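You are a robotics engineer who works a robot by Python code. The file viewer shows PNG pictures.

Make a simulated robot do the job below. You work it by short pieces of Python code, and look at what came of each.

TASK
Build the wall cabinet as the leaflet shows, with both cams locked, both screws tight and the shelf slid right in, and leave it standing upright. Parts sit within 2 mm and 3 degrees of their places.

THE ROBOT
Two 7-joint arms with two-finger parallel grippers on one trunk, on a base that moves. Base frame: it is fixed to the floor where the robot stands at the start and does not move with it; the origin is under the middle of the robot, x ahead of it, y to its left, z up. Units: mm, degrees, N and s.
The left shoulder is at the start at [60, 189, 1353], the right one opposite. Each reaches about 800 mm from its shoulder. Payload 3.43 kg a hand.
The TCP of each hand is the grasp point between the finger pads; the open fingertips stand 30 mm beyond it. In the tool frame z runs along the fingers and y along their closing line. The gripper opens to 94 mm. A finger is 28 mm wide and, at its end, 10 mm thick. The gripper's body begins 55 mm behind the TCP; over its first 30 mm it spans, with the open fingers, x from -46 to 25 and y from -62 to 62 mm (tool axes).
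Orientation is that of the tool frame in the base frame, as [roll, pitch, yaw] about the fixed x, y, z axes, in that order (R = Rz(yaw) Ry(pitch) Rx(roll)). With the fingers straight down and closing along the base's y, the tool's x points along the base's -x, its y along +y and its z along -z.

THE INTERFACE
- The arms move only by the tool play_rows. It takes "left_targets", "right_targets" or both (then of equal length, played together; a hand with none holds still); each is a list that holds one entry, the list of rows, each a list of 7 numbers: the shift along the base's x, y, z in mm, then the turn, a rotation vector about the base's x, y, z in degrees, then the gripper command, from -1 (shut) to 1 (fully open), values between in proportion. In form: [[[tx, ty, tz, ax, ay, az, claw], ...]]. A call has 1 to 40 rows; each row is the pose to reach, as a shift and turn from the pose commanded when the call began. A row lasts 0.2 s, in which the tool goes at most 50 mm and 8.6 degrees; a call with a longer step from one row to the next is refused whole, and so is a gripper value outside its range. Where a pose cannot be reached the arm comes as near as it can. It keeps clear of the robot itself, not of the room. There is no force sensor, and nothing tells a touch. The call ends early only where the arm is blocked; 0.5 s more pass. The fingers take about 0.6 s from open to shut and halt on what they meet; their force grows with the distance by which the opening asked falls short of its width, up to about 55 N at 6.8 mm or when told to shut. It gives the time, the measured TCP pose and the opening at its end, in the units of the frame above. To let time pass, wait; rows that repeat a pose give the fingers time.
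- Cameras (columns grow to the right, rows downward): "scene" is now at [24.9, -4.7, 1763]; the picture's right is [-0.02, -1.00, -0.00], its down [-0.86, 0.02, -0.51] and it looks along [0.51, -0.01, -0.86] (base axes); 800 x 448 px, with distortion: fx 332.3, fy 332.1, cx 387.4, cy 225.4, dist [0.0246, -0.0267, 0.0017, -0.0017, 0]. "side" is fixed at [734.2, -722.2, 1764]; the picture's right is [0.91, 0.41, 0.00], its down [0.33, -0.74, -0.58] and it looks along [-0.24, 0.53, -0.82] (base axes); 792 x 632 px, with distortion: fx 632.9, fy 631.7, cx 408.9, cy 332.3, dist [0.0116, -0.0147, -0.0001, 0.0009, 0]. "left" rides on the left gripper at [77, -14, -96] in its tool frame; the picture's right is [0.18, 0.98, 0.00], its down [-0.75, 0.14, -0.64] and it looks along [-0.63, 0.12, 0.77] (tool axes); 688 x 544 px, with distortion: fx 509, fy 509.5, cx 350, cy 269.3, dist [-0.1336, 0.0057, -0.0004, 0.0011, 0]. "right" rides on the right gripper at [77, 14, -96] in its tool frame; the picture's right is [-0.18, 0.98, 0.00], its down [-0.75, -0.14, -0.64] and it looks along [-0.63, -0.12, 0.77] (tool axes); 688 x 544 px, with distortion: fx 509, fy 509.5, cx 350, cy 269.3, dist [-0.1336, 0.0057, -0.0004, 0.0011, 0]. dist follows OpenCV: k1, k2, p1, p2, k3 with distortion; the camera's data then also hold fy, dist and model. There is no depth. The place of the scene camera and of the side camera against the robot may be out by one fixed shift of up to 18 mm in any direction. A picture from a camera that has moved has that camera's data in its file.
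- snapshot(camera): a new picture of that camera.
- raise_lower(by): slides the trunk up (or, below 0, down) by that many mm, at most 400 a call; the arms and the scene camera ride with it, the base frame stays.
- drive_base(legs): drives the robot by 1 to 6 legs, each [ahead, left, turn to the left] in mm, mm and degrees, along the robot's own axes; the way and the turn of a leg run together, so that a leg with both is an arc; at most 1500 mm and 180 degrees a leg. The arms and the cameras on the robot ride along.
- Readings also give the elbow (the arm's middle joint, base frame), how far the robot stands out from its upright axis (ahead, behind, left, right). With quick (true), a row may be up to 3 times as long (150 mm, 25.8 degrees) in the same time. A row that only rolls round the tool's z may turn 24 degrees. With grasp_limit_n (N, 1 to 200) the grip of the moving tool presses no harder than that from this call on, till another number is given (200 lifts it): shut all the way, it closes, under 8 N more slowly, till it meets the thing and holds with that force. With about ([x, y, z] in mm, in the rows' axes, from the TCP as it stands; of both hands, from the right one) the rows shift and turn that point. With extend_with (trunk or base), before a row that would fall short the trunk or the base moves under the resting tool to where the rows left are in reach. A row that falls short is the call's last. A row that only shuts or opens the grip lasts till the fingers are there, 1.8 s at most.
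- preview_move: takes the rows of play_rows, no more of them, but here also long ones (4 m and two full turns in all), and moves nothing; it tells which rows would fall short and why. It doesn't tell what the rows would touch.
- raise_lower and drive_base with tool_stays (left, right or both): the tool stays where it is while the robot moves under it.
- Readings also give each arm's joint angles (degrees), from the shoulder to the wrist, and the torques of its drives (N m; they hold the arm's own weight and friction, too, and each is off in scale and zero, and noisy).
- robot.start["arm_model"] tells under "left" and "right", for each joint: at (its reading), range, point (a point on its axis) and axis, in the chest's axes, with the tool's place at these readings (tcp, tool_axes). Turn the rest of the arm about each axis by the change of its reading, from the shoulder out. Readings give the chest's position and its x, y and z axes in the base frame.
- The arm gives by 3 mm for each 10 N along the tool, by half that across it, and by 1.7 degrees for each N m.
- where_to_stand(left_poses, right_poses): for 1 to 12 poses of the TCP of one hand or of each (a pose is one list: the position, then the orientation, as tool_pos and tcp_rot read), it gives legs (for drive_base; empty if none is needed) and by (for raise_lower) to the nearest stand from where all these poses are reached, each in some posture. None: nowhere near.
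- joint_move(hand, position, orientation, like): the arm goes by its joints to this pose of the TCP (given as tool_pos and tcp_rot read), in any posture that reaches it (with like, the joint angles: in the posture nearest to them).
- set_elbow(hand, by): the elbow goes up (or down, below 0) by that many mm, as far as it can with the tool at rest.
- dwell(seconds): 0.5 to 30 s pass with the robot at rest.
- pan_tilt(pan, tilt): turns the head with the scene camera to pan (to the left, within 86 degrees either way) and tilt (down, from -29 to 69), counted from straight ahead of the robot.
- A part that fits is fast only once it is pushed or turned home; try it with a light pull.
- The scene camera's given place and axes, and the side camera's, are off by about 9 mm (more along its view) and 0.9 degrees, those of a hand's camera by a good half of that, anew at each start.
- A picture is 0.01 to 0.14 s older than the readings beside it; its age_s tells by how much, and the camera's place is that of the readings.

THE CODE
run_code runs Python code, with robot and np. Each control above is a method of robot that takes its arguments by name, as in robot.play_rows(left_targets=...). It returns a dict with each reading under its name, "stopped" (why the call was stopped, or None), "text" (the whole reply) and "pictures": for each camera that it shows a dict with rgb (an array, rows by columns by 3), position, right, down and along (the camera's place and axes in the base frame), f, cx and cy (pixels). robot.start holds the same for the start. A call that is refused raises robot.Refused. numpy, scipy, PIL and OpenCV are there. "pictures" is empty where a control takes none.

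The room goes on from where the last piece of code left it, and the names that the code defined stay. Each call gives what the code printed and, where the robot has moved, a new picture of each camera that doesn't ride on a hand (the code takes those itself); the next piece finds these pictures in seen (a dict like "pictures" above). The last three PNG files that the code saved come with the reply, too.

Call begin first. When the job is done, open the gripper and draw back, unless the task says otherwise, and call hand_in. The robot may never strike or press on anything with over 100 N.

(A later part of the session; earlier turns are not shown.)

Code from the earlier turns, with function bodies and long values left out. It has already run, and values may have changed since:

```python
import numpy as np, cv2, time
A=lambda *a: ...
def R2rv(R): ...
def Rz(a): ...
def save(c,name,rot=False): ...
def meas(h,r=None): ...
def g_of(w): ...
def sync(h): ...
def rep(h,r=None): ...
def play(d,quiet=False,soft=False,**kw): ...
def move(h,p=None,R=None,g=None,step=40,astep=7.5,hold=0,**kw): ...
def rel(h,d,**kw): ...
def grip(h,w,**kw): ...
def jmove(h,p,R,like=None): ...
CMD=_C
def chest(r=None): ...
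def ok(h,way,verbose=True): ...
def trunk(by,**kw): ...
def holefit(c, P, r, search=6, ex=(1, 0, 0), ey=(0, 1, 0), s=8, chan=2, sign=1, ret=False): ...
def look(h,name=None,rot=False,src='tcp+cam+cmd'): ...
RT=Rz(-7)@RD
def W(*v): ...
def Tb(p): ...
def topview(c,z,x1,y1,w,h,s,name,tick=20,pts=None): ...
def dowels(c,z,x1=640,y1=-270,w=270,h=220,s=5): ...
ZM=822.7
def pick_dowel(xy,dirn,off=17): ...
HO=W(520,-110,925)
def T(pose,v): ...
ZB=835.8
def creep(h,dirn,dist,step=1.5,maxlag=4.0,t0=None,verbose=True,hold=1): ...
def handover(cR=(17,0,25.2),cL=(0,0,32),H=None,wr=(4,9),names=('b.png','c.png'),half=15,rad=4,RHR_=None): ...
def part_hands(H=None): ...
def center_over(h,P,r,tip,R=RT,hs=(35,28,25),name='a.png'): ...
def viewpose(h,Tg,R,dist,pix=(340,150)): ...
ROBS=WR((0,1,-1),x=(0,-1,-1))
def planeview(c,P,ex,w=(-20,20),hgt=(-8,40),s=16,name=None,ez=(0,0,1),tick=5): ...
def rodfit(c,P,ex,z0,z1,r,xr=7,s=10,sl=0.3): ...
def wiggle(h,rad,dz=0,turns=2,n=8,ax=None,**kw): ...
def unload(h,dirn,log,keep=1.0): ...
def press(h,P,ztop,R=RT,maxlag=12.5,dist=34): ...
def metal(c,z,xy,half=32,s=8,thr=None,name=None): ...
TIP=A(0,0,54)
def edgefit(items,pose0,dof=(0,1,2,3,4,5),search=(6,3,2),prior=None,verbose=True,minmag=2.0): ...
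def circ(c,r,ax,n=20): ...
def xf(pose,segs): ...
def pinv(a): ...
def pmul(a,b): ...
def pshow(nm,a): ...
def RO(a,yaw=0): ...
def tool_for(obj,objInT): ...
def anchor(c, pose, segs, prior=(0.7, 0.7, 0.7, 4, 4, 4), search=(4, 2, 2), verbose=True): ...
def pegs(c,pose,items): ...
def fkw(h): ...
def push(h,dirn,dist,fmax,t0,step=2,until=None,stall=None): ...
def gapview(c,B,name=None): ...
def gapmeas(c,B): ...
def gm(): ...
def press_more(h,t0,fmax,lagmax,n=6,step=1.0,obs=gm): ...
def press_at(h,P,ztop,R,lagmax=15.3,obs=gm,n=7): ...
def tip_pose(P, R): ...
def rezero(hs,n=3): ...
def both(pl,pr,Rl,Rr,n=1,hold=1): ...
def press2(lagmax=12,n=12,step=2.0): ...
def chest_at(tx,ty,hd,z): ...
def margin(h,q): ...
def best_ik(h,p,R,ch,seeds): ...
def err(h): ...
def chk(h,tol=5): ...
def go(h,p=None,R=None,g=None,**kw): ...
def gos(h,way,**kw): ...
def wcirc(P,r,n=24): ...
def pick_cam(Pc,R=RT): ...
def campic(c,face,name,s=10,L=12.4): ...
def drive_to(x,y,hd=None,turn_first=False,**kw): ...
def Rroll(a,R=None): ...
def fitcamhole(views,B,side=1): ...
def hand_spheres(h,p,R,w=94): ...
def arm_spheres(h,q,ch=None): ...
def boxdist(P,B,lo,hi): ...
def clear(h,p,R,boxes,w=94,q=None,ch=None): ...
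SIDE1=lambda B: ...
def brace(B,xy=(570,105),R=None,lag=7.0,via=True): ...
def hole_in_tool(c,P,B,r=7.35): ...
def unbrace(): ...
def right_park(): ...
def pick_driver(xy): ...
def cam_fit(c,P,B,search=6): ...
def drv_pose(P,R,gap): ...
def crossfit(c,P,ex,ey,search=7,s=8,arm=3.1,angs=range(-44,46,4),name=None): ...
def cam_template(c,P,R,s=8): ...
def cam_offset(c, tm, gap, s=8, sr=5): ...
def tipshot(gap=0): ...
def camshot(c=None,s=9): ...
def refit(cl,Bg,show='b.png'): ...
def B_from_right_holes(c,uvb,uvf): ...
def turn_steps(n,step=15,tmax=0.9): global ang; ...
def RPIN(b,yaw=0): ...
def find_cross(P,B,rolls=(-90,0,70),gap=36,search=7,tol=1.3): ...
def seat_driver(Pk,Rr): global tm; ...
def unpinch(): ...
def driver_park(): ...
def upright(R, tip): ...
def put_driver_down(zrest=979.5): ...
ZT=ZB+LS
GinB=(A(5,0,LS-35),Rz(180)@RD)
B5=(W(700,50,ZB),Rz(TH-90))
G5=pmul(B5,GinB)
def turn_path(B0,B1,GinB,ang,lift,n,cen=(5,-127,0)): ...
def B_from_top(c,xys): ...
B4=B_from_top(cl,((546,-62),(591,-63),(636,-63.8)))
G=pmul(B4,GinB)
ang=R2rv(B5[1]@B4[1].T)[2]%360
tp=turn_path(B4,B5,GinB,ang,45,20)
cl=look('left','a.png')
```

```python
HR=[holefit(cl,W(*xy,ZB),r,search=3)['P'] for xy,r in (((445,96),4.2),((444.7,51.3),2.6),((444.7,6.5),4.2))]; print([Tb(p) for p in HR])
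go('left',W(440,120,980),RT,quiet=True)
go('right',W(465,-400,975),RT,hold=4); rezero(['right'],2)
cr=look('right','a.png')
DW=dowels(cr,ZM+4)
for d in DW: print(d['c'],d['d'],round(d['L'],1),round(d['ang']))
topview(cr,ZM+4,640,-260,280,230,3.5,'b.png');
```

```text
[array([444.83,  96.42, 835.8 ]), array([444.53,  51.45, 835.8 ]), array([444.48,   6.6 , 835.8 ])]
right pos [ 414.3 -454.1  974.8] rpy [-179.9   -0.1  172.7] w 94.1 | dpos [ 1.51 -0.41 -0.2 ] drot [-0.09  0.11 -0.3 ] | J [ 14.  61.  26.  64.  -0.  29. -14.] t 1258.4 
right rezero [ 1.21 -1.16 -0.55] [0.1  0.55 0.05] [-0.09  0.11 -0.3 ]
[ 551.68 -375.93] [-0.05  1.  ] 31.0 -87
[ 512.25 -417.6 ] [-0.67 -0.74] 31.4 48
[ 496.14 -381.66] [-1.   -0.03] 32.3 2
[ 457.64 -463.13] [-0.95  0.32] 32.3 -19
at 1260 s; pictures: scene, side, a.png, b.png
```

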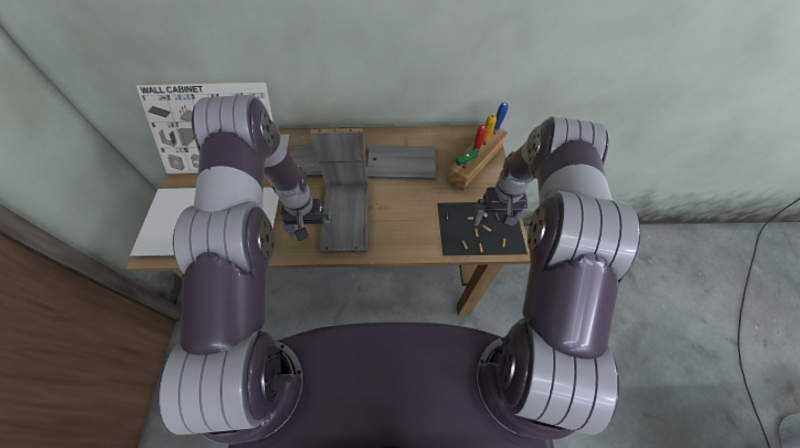

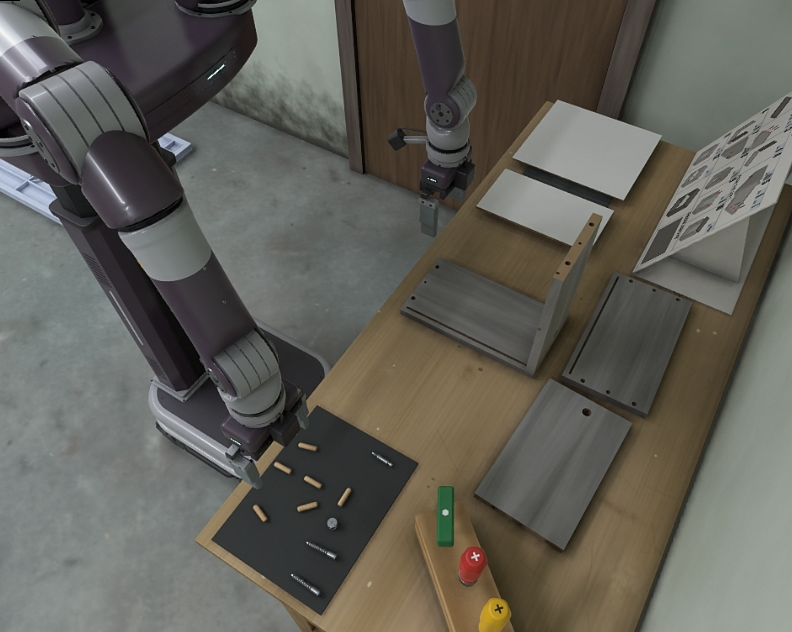

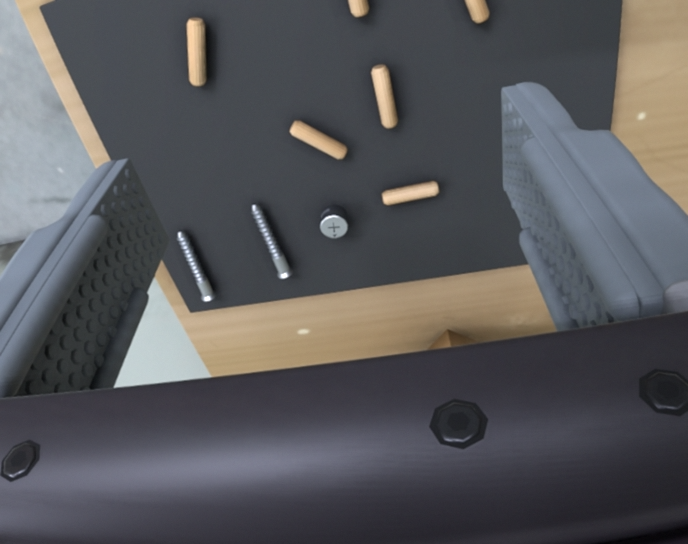

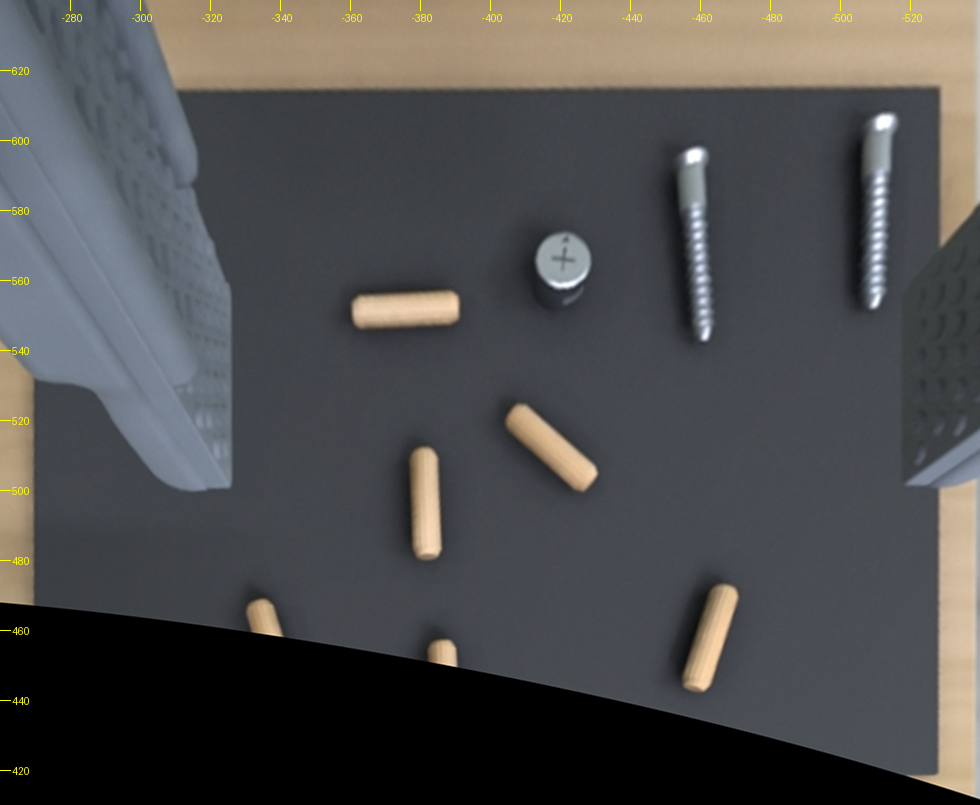

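```python
HO=W(480,-110,925)
c=pick_dowel((453,-338),(-0.96,-0.27)); save(c,'a.png')
cl,cr=handover()
```

```text
[ 453.82 -337.28] [-0.96 -0.28] 31.6
[ 453.19 -337.48] [-0.96 -0.26] 31.5
right pos [ 424.5 -387.8  853.8] rpy [ 180.     0.1 -171. ] w 20.0 | dpos [-1.32 -0.22  0.3 ] drot [ 0.02 -0.1   0.37] | J [  6.  84.  22.  48.   0.  26. -22.] t 1264.1 
right pos [ 424.6 -387.8  853.8] rpy [ 180.     0.1 -171. ] w 6.2 | dpos [-1.22 -0.22  0.3 ] drot [ 0.02 -0.1   0.37] | J [  6.  85.  21.  47.   0.  26. -22.] t 1264.9 
right pos [ 425.  -387.5  899.5] rpy [ 179.9    0.1 -170.9] w 6.2 | dpos [-0.82  0.08 -0.5 ] drot [ 0.11 -0.08  0.47] | J [  6.  74.  25.  56.   0.  26. -22.] t 1266.3 
left pos [ 466.6 -145.4  947.7] rpy [-134.9    0.1  173.2] w 23.9 | dpos [ 0.83 -0.18  0.07] drot [-0.11 -0.09  0.2 ] | J [ -4.  89.  -3.  70.  72.  48. -58.] t 1276.1 
right pos [ 458.1 -196.7  932.6] rpy [-180.   -44.8   83.2] w 6.2 | dpos [-1.28  0.59  1.8 ] drot [-0.2   0.02  0.2 ] | J [-0. 79. 28. 43. 63. 52. 39.] t 1276.1 
left pos [ 466.9 -145.5  947.6] rpy [-134.9    0.2  173.2] w 6.1 | dpos [ 1.13 -0.28 -0.03] drot [-0.12 -0.19  0.2 ] | J [ -4.  89.  -3.  70.  72.  48. -58.] t 1276.9 
left pos [ 465.9 -135.8  956.2] rpy [-134.9    0.1  173.3] w 6.1 | dpos [-0.91  1.    0.09] drot [-0.11 -0.09  0.3 ] | J [ -3.  87.  -3.  72.  72.  48. -58.] t 1278.6
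at 1279 s; pictures: scene, side, a.png, b.png, c.png
```

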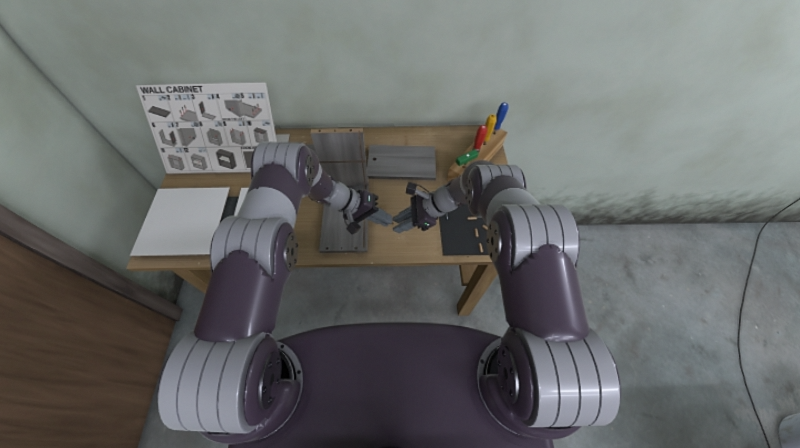

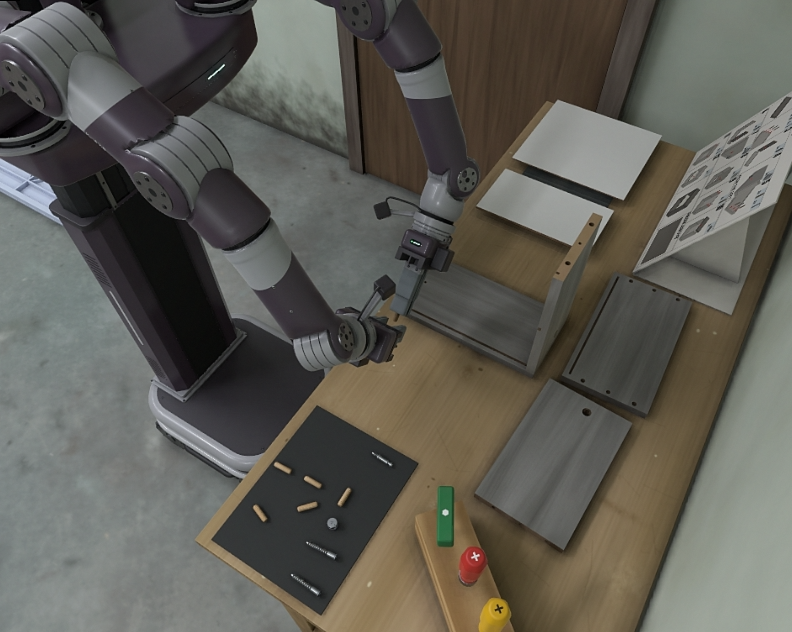

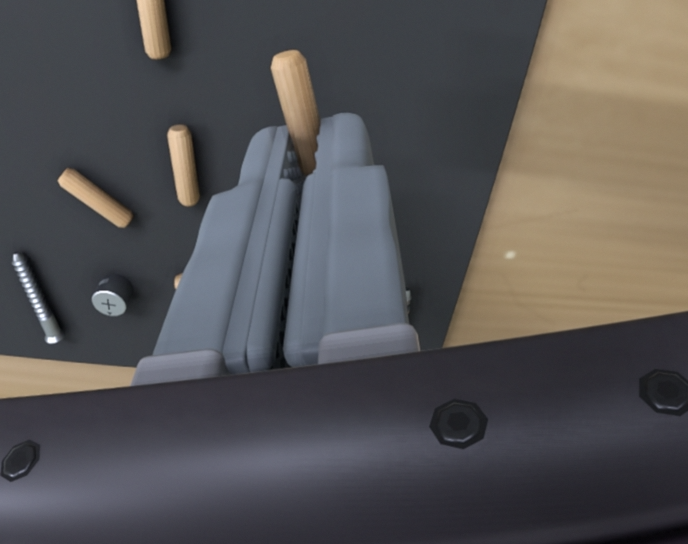

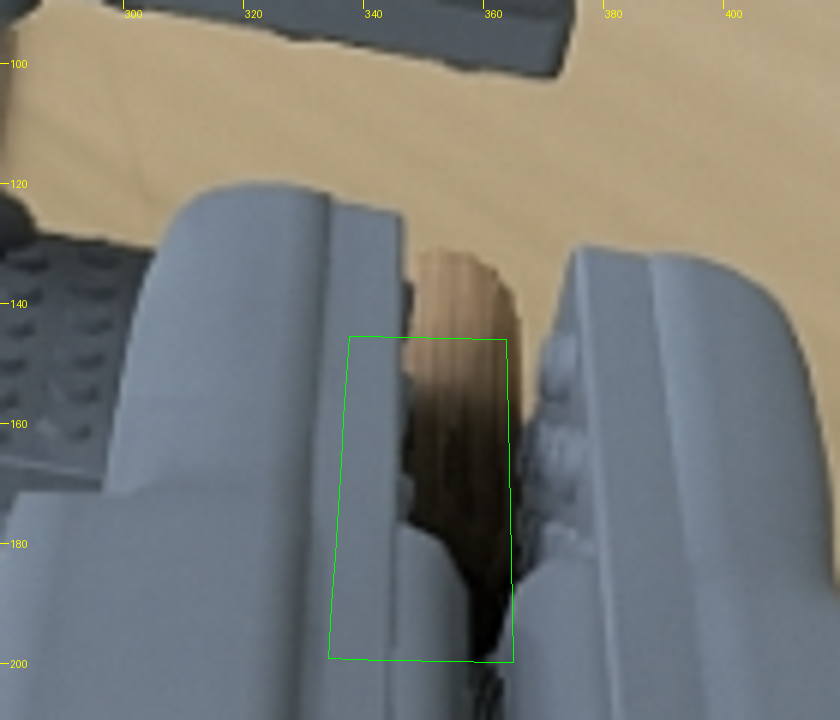

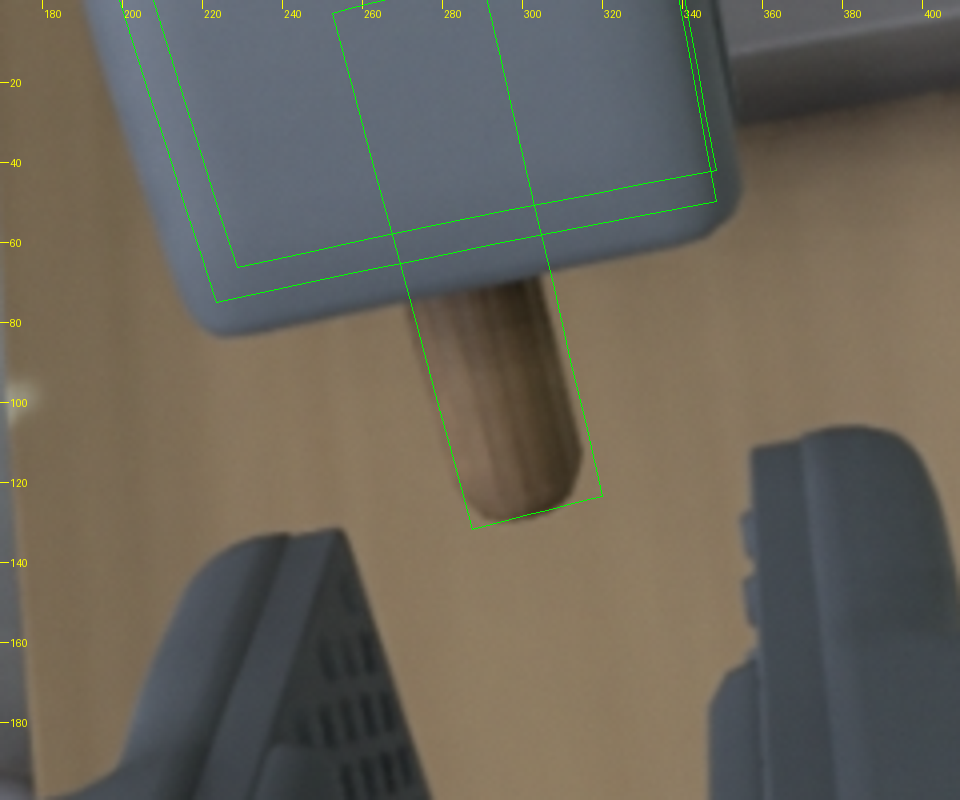

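```python
def observe(P,dist=210,pix=(340,110)):
    p=viewpose('right',A(P)+A(0,0,5),ROBS,dist,pix); pt=Tb(p)
    if np.linalg.norm(R2rv(CMD['right'][1]@ROBS.T))>5:
        gos('right',[(W(pt[0],pt[1]-120,pt[2]+40),Rz(90)@RT,g_of(70)),(W(pt[0],pt[1]-60,pt[2]+20),ROBS)],quiet=True)
    go('right',p,ROBS,g=g_of(70),step=25,hold=4,quiet=True)
def side_check(P,r=4,h0=5,h1=17,name='b.png',rh=4.1):
    c=look('right'); f=holefit(c,P,rh,search=3); ex=W(1,0,0)
    x,tilt,zm=rodfit(c,f['P'],ex,h0,h1,r,xr=5); print('hole(obs)',Tb(f['P']),'rod x off',round(x,2),'tilt',round(tilt,1),'at h',zm)
    planeview(c,f['P'],ex,(-20,20),(-8,32),16,name); return x,tilt,zm,f
TIP=A(-0.3,0,47.3)
part_hands()
d,f=center_over('left',HR[2],4.1,TIP)
P=f['P']
move('left',CMD['left'][0]+A(d[0],d[1],d[2]+3),step=8,hold=4)
observe(P); x,tilt,zm,fo=side_check(P); rep('right')
```

```text
hole [442.32 -47.44 835.8 ] r 4.23 rms 0.2 tip [441.18 -47.49 871.06] d [  1.14   0.05 -35.26]
hole [442.39 -48.42 835.8 ] r 4.21 rms 0.22 tip [442.75 -48.39 863.42] d [ -0.36  -0.03 -27.62]
hole [442.54 -47.47 835.8 ] r 4.23 rms 0.21 tip [442.62 -48.02 861.15] d [ -0.08   0.55 -25.35]
left pos [441.9 -46.7 886.3] rpy [-179.8    0.2  173.1] w 6.1 | dpos [-0.47  0.31  0.43] drot [-0.22 -0.17  0.1 ] | J [-11.  86.  -1.  78.   0.  17.  11.] t 1291.9 
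hole(obs) [446.24   7.25 835.8 ] rod x off -3.0 tilt 0.0 at h 11.0
right pos [ 434.4 -132.2  905.7] rpy [-179.9   45.1  -96.5] w 70.1 | dpos [0.53 1.33 1.14] drot [ 0.09 -0.08  0.43] | J [  -8.   84.   25.   49.   76.   46. -149.] t 1297.6
at 1298 s; pictures: scene, side, a.png, b.png
```

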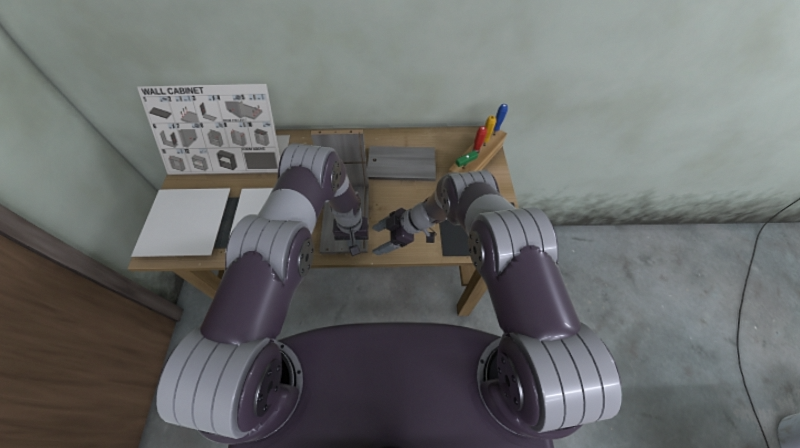

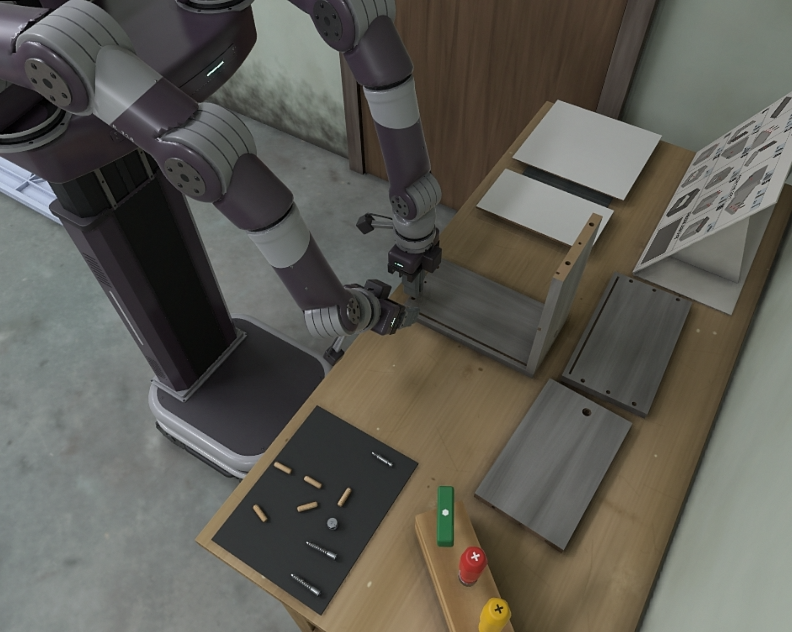

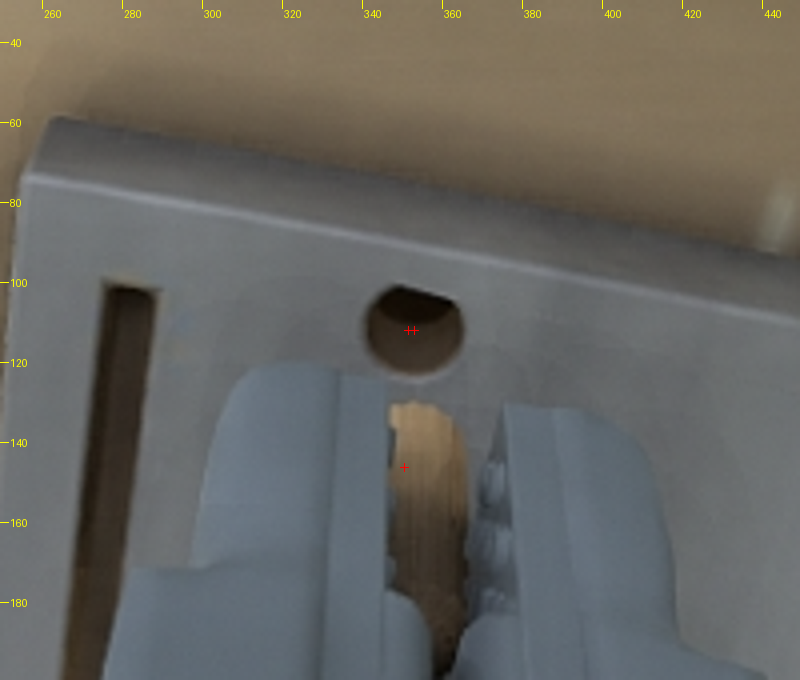

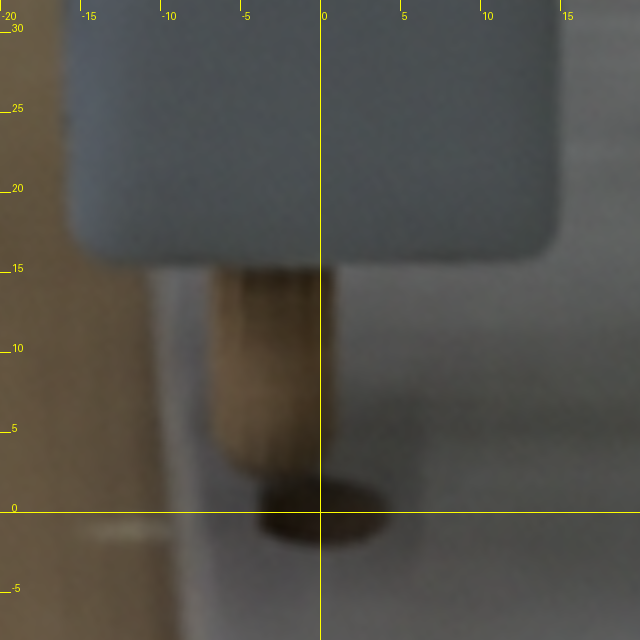

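```python
def align_x(P,n=3,**kw):
    for i in range(n):
        x,tilt,zm,fo=side_check(P,**kw); x0=x-np.tan(np.radians(tilt))*zm*0.7
        if abs(x0)<0.35: break
        rel('left',W(-x0,0,0),hold=4,quiet=True)
    return x0,tilt
align_x(P)
log=creep('left',(0,0,-1),12,step=1.2,maxlag=2.8)
c=look('right'); planeview(c,fo['P'],W(1,0,0),(-20,20),(-8,32),16,'c.png');
```

```text
hole(obs) [446.21   7.31 835.8 ] rod x off -2.8 tilt 2.3 at h 11.0
hole(obs) [446.42   7.46 835.8 ] rod x off 0.1 tilt 0.0 at h 11.0
1.2 lag -1.2 e [-0.13  0.79 -1.19] F [ 0. -0. -1.] p [445.6 -45.6 884.1] w 6.1
2.4 lag -0.4 e [ 0.98  0.61 -0.35] F [ 1. -0. -2.] p [446.4 -46.7 883.7] w 6.1
3.6 lag -0.7 e [ 0.05 -0.66 -0.74] F [ 0. -0. -1.] p [445.3 -48.  882.1] w 6.1
4.8 lag -0.4 e [-0.48  0.82 -0.38] F [ 0. -1. -0.] p [444.8 -46.3 880.3] w 6.1
6.0 lag -0.0 e [-0.37  0.36 -0.  ] F [-1. -1.  1.] p [445.1 -47.1 879.8] w 6.1
7.2 lag 1.1 e [-0.44  0.32  1.08] F [-1.  0.  4.] p [445.  -47.1 879.7] w 6.1
8.4 lag 1.3 e [-0.66  0.46  1.28] F [-2.  1.  8.] p [445.4 -47.4 879.1] w 6.1
9.6 lag 1.6 e [-0.78 -0.04  1.57] F [-2.  1.  9.] p [444.7 -47.3 877.4] w 6.1
10.8 lag 2.5 e [-0.76  0.07  2.49] F [-3. -2.  9.] p [444.7 -47.2 877.1] w 6.1
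12.0 lag 3.2 e [-0.46 -0.48  3.21] F [-5.  1. 11.] p [443.8 -47.3 876.9] w 6.1
at 1304 s; pictures: scene, side, b.png, c.png
```

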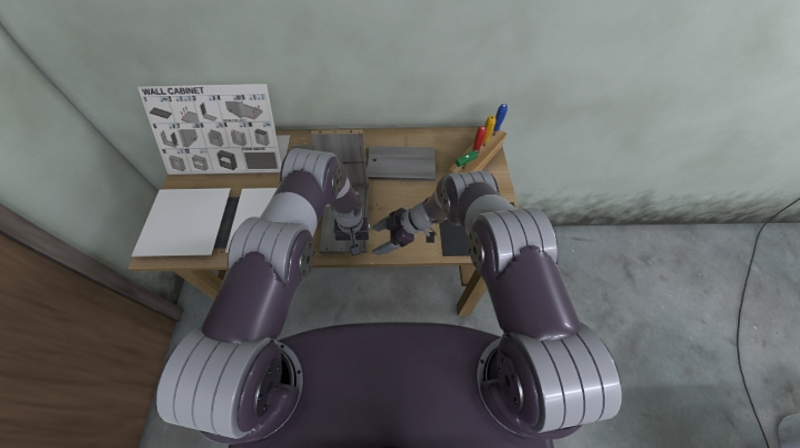

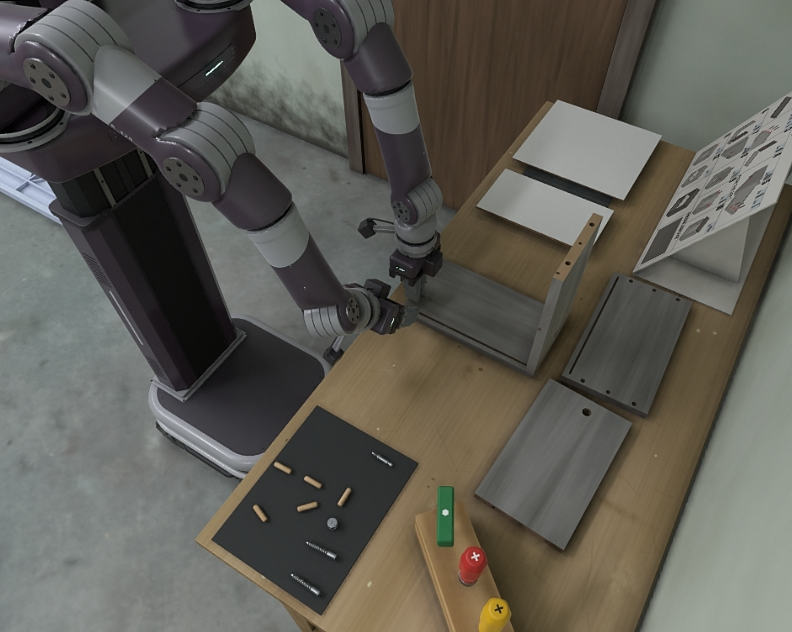

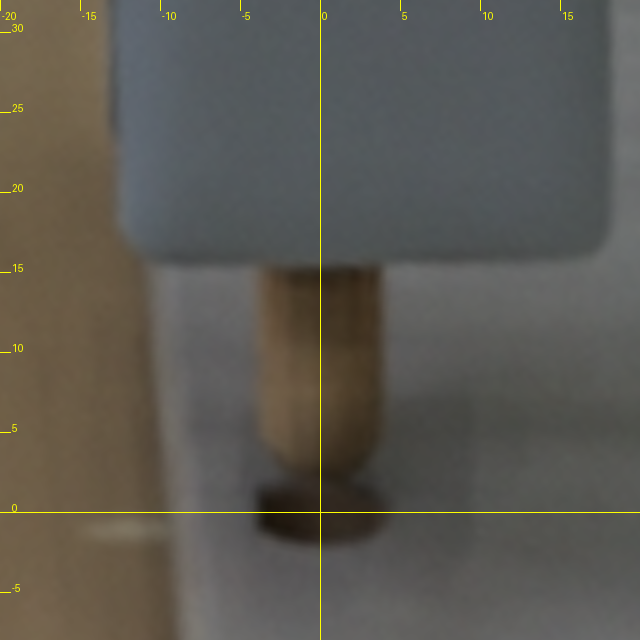

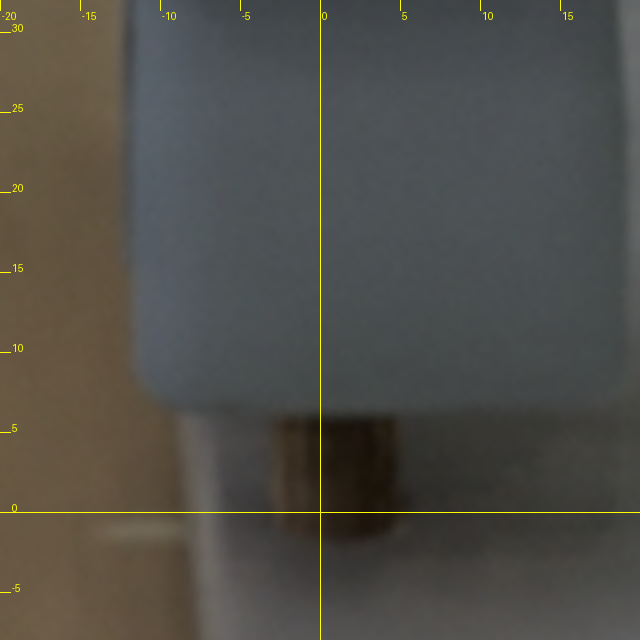

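```python
def finish_dowel(P,tipz=47.3,L=30,home=854.0,obs=True):
    log=creep('left',(0,0,-1),9,step=1.5,maxlag=6.0,verbose=False); pm=meas('left')[0]; print('pushed',log[-1],pm)
    ztop=pm[2]-tipz+L
    unload('left',(0,0,-1),log); grip('left',30,quiet=True)
    pc=CMD['left'][0].copy(); move('left',A(pc[0],pc[1],ztop+30+12),step=10,quiet=True)
    press('left',pc,ztop,maxlag=11.5,dist=30)
    if obs:
        c=look('right'); planeview(c,P,W(1,0,0),(-20,20),(-8,32),16,'c.png')
finish_dowel(fo['P'])
```

```text
pushed (6.0, np.float64(6.018202666384354)) [443.9 -47.6 873.6]
2.5 lag 0.6 e [-0.99  0.22  0.65] F [-2.  1.  9.] p [444.4 -47.2 887.5] w 0.1
5.0 lag 3.6 e [-0.89  0.09  3.6 ] F [-3.  2. 14.] p [444.6 -47.5 888.4] w 0.1
7.5 lag 6.0 e [-0.83  0.06  6.  ] F [-5.  3. 24.] p [444.7 -47.5 888.3] w 0.1
10.0 lag 6.3 e [-1.   -0.25  6.31] F [-6.  4. 29.] p [445.2 -47.2 885.8] w 0.1
12.5 lag 8.0 e [-0.77  0.01  8.  ] F [-8.  4. 34.] p [445.2 -47.1 884.2] w 0.1
15.0 lag 10.4 e [-0.67 -0.02 10.44] F [-8.  4. 39.] p [445.3 -47.1 884.1] w 0.1
17.5 lag 12.9 e [-0.75 -0.12 12.9 ] F [-10.   6.  52.] p [445.2 -47.2 884.1] w 0.1
top at 854.1
at 1316 s; pictures: scene, side, c.png
```

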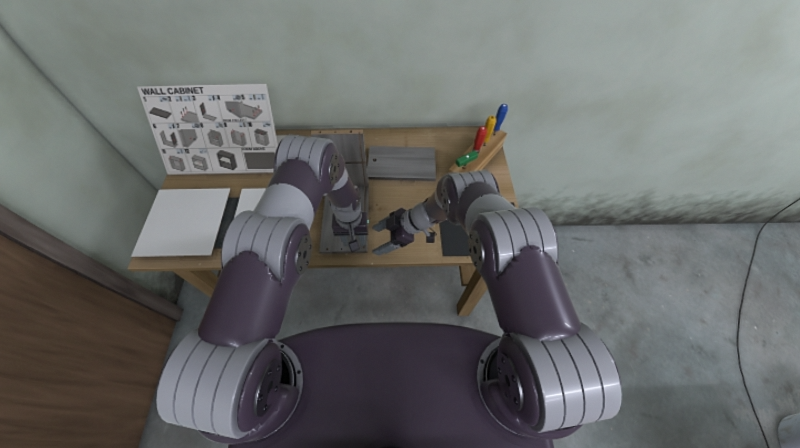

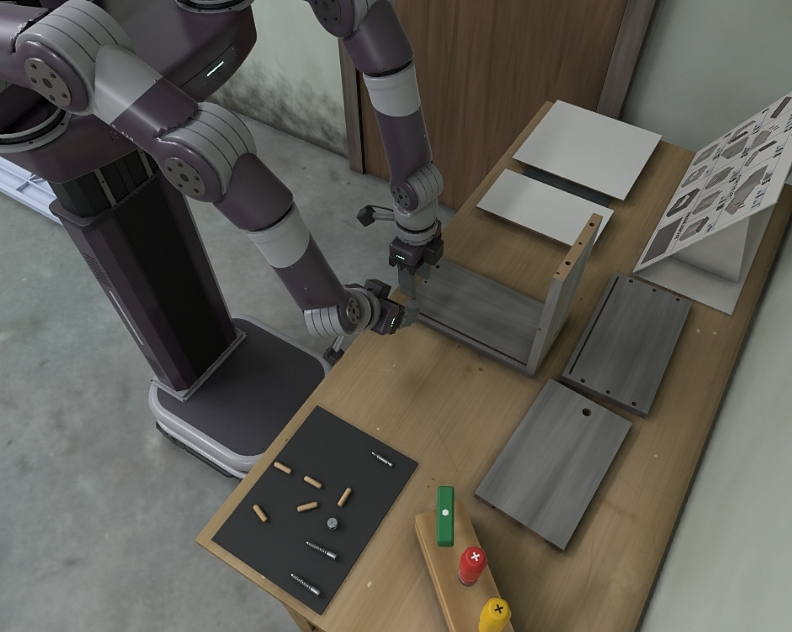

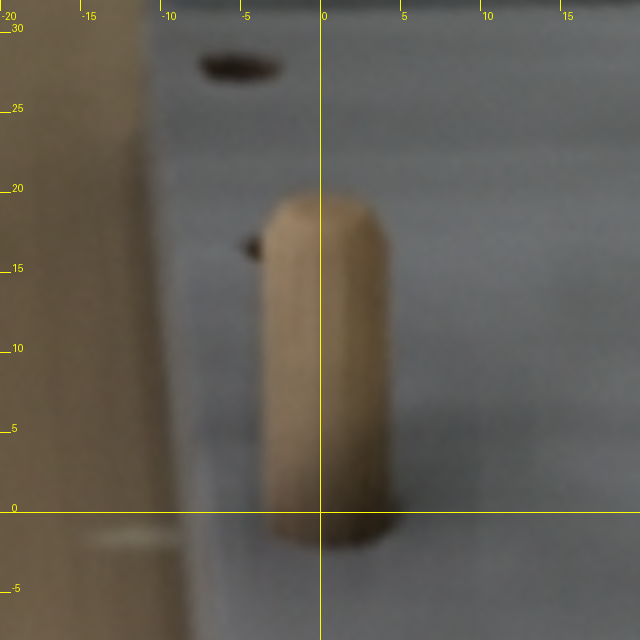

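```python
def obs_away():
    p=Tb(CMD['right'][0]); gos('right',[(W(p[0],p[1]-70,p[2]+25),ROBS),(W(p[0],p[1]-140,p[2]+50),Rz(90)@RT),(W(p[0]+10,-320,max(960,p[2])),RT)],quiet=True)
obs_away()
go('left',W(440,90,980),RT,quiet=True)
c=pick_dowel((441,-387),(-1,-0.03)); save(c,'a.png')
cl,cr=handover()
part_hands()
TIP=A(1.0,0,47.3)
d,f=center_over('left',HR[0],4.1,TIP); P=f['P']
move('left',CMD['left'][0]+A(d[0],d[1],d[2]+3.5),step=8,hold=4)
observe(P); x0,tilt=align_x(P); print(x0,tilt)
```

```text
[ 441.35 -386.37] [-1.   -0.04] 31.7
[ 440.72 -387.11] [-1.   -0.03] 31.5
right pos [ 405.5 -438.9  853.2] rpy [179.9   0.1 174.9] w 20.2 | dpos [-2.05  0.22 -0.3 ] drot [ 0.09 -0.11  0.  ] | J [ 13.  89.  12.  55.   0.  24. -15.] t 1325.3 
right pos [ 407.2 -437.3  853.7] rpy [179.9   0.  175.5] w 6.1 | dpos [-0.35  1.82  0.2 ] drot [ 0.1  -0.01  0.6 ] | J [ 13.  89.  12.  55.   0.  24. -16.] t 1326.1 
right pos [ 407.2 -438.3  899.7] rpy [179.9  -0.1 175.5] w 6.1 | dpos [-0.35  0.82 -0.3 ] drot [0.11 0.09 0.6 ] | J [ 13.  79.  14.  64.   0.  23. -16.] t 1327.5 
left pos [ 467.  -145.7  945.4] rpy [-134.7    0.3  173. ] w 24.0 | dpos [ 1.23 -0.48 -2.23] drot [-0.33 -0.26 -0.  ] | J [ -4.  89.   4.  63.  71.  48. -57.] t 1337.1 
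right pos [ 459.5 -197.4  931. ] rpy [179.7 -44.9  83.7] w 6.1 | dpos [ 0.12 -0.11  0.2 ] drot [-0.12 -0.2   0.49] | J [-0. 88. 14. 51. 65. 51. 36.] t 1337.1 
left pos [ 467.2 -145.6  945.3] rpy [-134.8    0.3  173. ] w 5.8 | dpos [ 1.43 -0.38 -2.33] drot [-0.24 -0.27 -0.  ] | J [ -4.  89.   4.  63.  71.  48. -57.] t 1337.9 
left pos [ 468.2 -135.9  955. ] rpy [-134.7    0.2  173. ] w 5.8 | dpos [ 1.39  0.9  -1.11] drot [-0.32 -0.16 -0.  ] | J [ -3.  87.   4.  64.  71.  49. -57.] t 1339.5 
hole [454.07  41.74 835.8 ] r 4.19 rms 0.26 tip [452.39  41.42 870.36] d [  1.68   0.32 -34.56]
hole [454.33  41.86 835.8 ] r 4.14 rms 0.26 tip [454.86  42.11 863.18] d [ -0.53  -0.25 -27.38]
hole [454.41  41.7  835.8 ] r 4.13 rms 0.28 tip [455.01  41.76 861.06] d [ -0.6   -0.06 -25.26]
left pos [454.   40.9 884.7] rpy [-179.9    0.2  173.1] w 5.8 | dpos [-0.81 -0.48 -2.7 ] drot [-0.12 -0.19  0.1 ] | J [ 1. 85.  5. 74.  1. 16. -1.] t 1352.7 
hole(obs) [447.67  97.12 835.8 ] rod x off -1.3 tilt 0.0 at h 11.0
hole(obs) [447.75  97.09 835.8 ] rod x off 0.8 tilt -0.6 at h 11.0
hole(obs) [447.68  97.22 835.8 ] rod x off 0.1 tilt 0.0 at h 11.0
0.09999999999997974 1.5902773407317584e-14
at 1362 s; pictures: scene, side, c.png, a.png, b.png
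```

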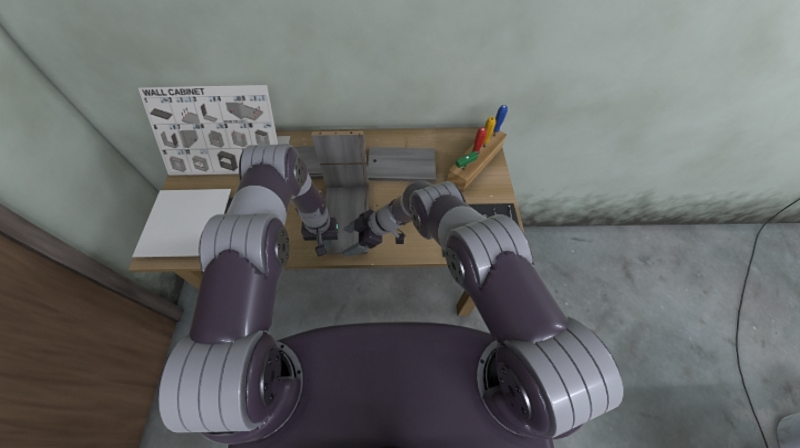

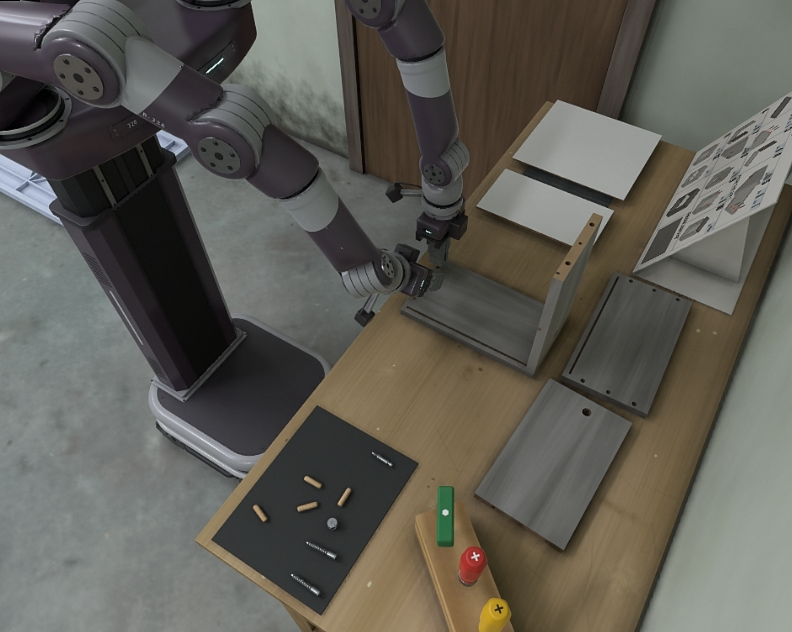

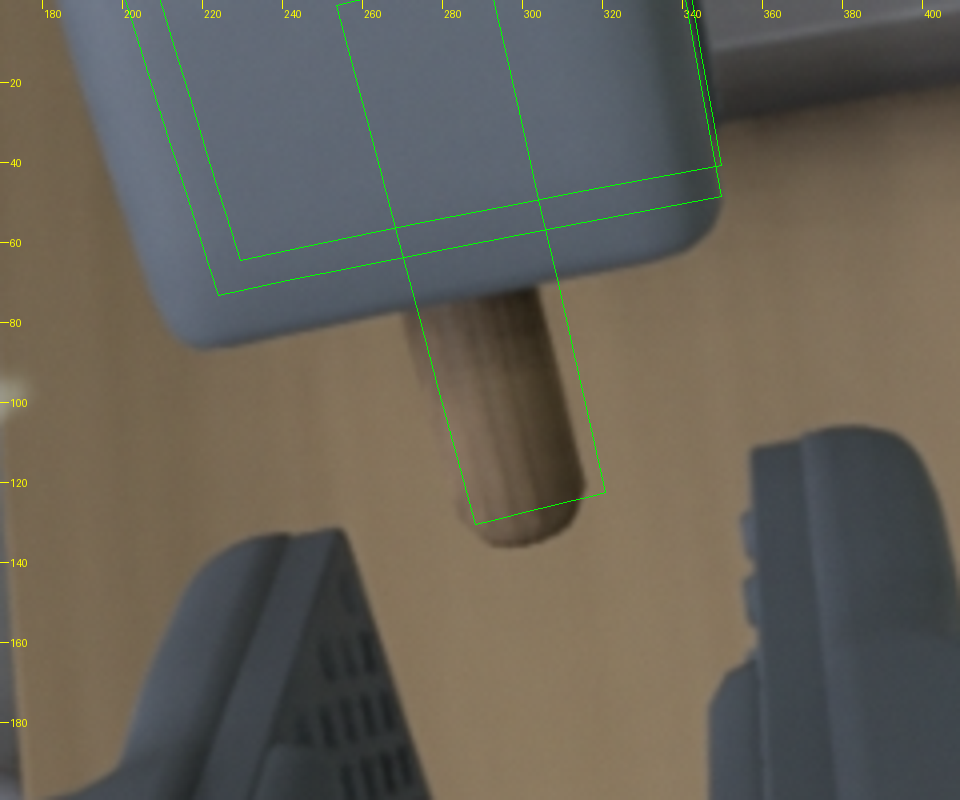

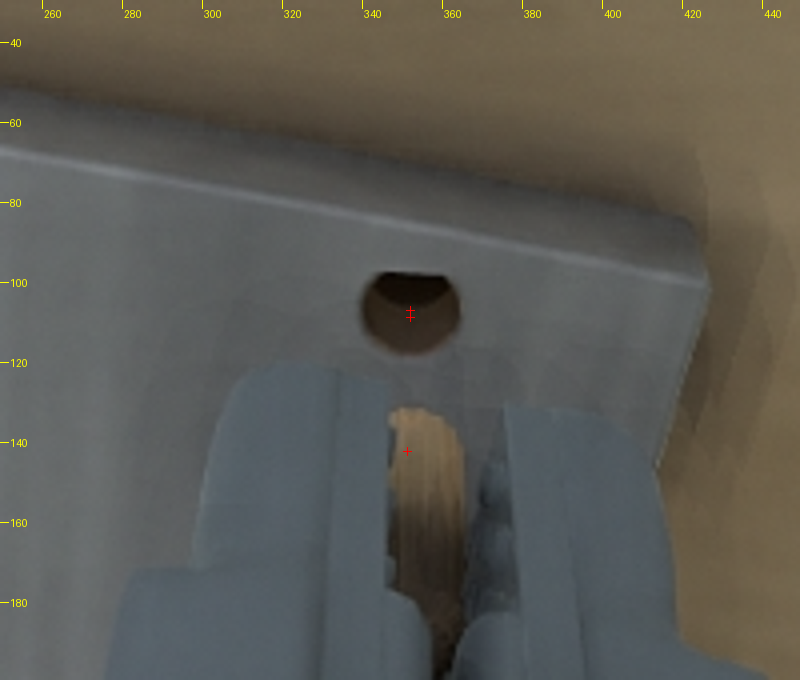

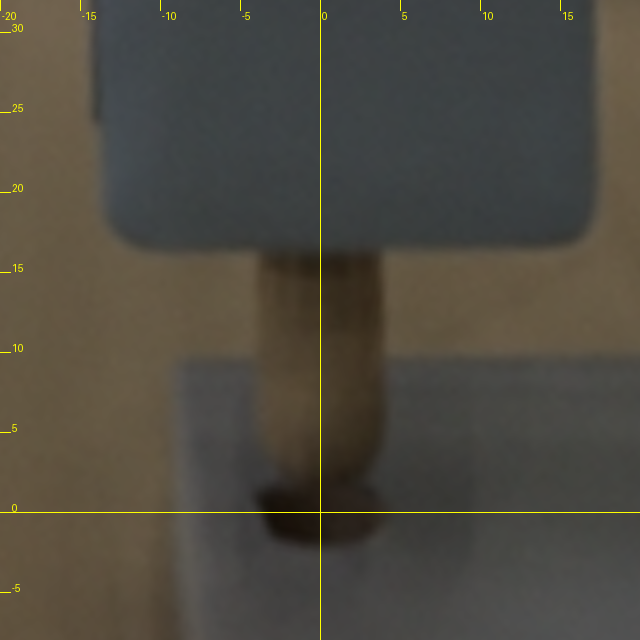

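```python
def enter_dowel(P,tipz=47.5,need=3.5):
    log=creep('left',(0,0,-1),13,step=1.3,maxlag=2.8,verbose=False); dep=P[2]-(meas('left')[0][2]-tipz); print('depth',round(dep,1),log[-1])
    if dep<need:
        wiggle('left',1.0,dz=-1.0,quiet=True); log=creep('left',(0,0,-1),6,step=1.2,maxlag=3.0,verbose=False); dep=P[2]-(meas('left')[0][2]-tipz); print('after wiggle depth',round(dep,1),log[-1])
    c=look('right'); planeview(c,P,W(1,0,0),(-20,20),(-8,32),16,'b.png')
    return dep>=need
Po=W(447.7,97.2,ZB)
if enter_dowel(Po): finish_dowel(Po)
```

```text
depth 4.1 (13.0, np.float64(3.8715235683672518))
pushed (7.5, np.float64(6.136980877205701)) [454.9  41.1 872.8]
2.5 lag 0.7 e [-1.52  0.75  0.68] F [-4. -2. 10.] p [453.6  42.  887.1] w 0.0
5.0 lag 3.1 e [-1.24  0.83  3.06] F [-5.  6. 20.] p [453.9  42.1 887. ] w 0.0
7.5 lag 5.5 e [-1.25  0.79  5.5 ] F [-6.  2. 26.] p [453.9  42.1 886.9] w 0.0
10.0 lag 6.7 e [-0.37 -1.05  6.75] F [-6.  5. 31.] p [455.3  40.2 885.6] w 0.0
12.5 lag 9.1 e [ 0.2  -0.44  9.13] F [-7.  8. 42.] p [455.6  40.7 884.2] w 0.0
15.0 lag 11.8 e [ 0.49 -0.4  11.76] F [-9.  5. 47.] p [455.9  41.5 885.3] w 0.0
top at 855.3
at 1380 s; pictures: scene, side, b.png, c.png
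```

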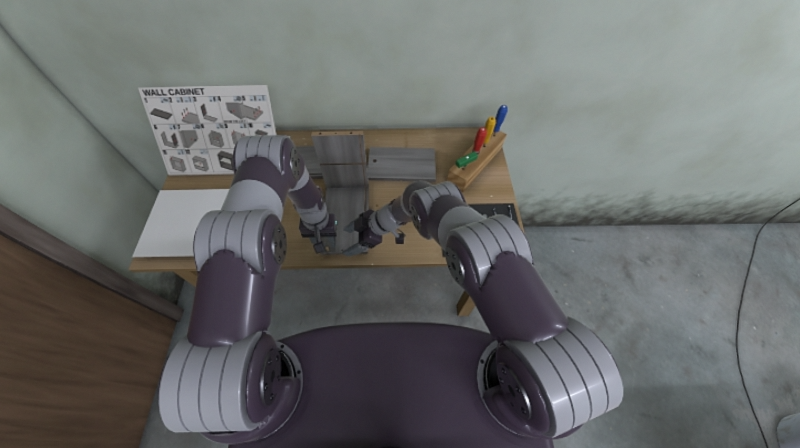

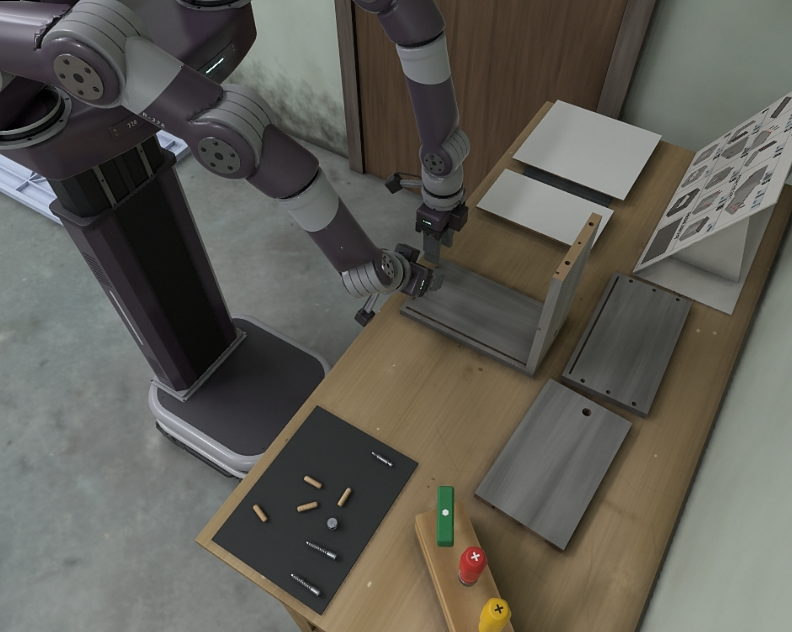

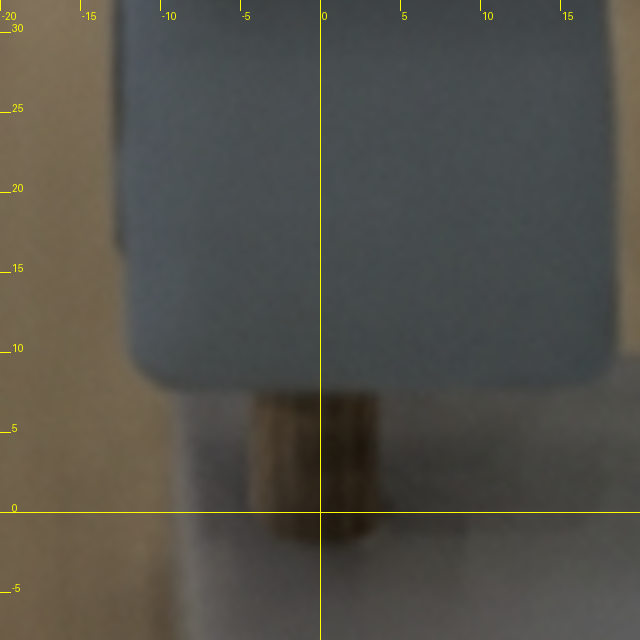

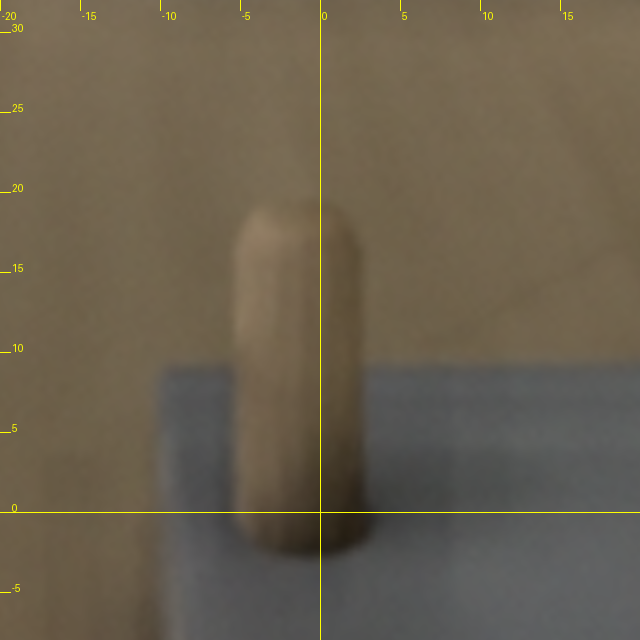

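```python
go('left',W(440,100,990),RT,quiet=True); obs_away()
drive_to(25,-93)
res=[]
for z in (900,880):
    go('right',W(552,-294,z),RT,g=g_of(50),hold=3,quiet=True)
    c=look('right'); m=metal(c,ZM+3.5,(565,-294),name='b.png'); res.append(m); print(m)
save(c,'a.png')
```

```text
base [10.7, -94.3, -7.5] chest [16.9, -95.6, 1358.1] None []
base(table) (array([ 21.9 , -92.22]), -7.5) L [507.58  98.49 991.5 ] R [ 525.81 -319.9   961.5 ]
{'c': array([ 567.26, -293.3 ]), 'd': array([-1.  ,  0.03]), 'L': np.float64(39.531999794441845), 'a': np.float64(209.328125)}
{'c': array([ 568.39, -292.58]), 'd': array([-1.  ,  0.03]), 'L': np.float64(39.78561582099496), 'a': np.float64(209.453125)}
at 1391 s; pictures: scene, side, b.png, a.png
```

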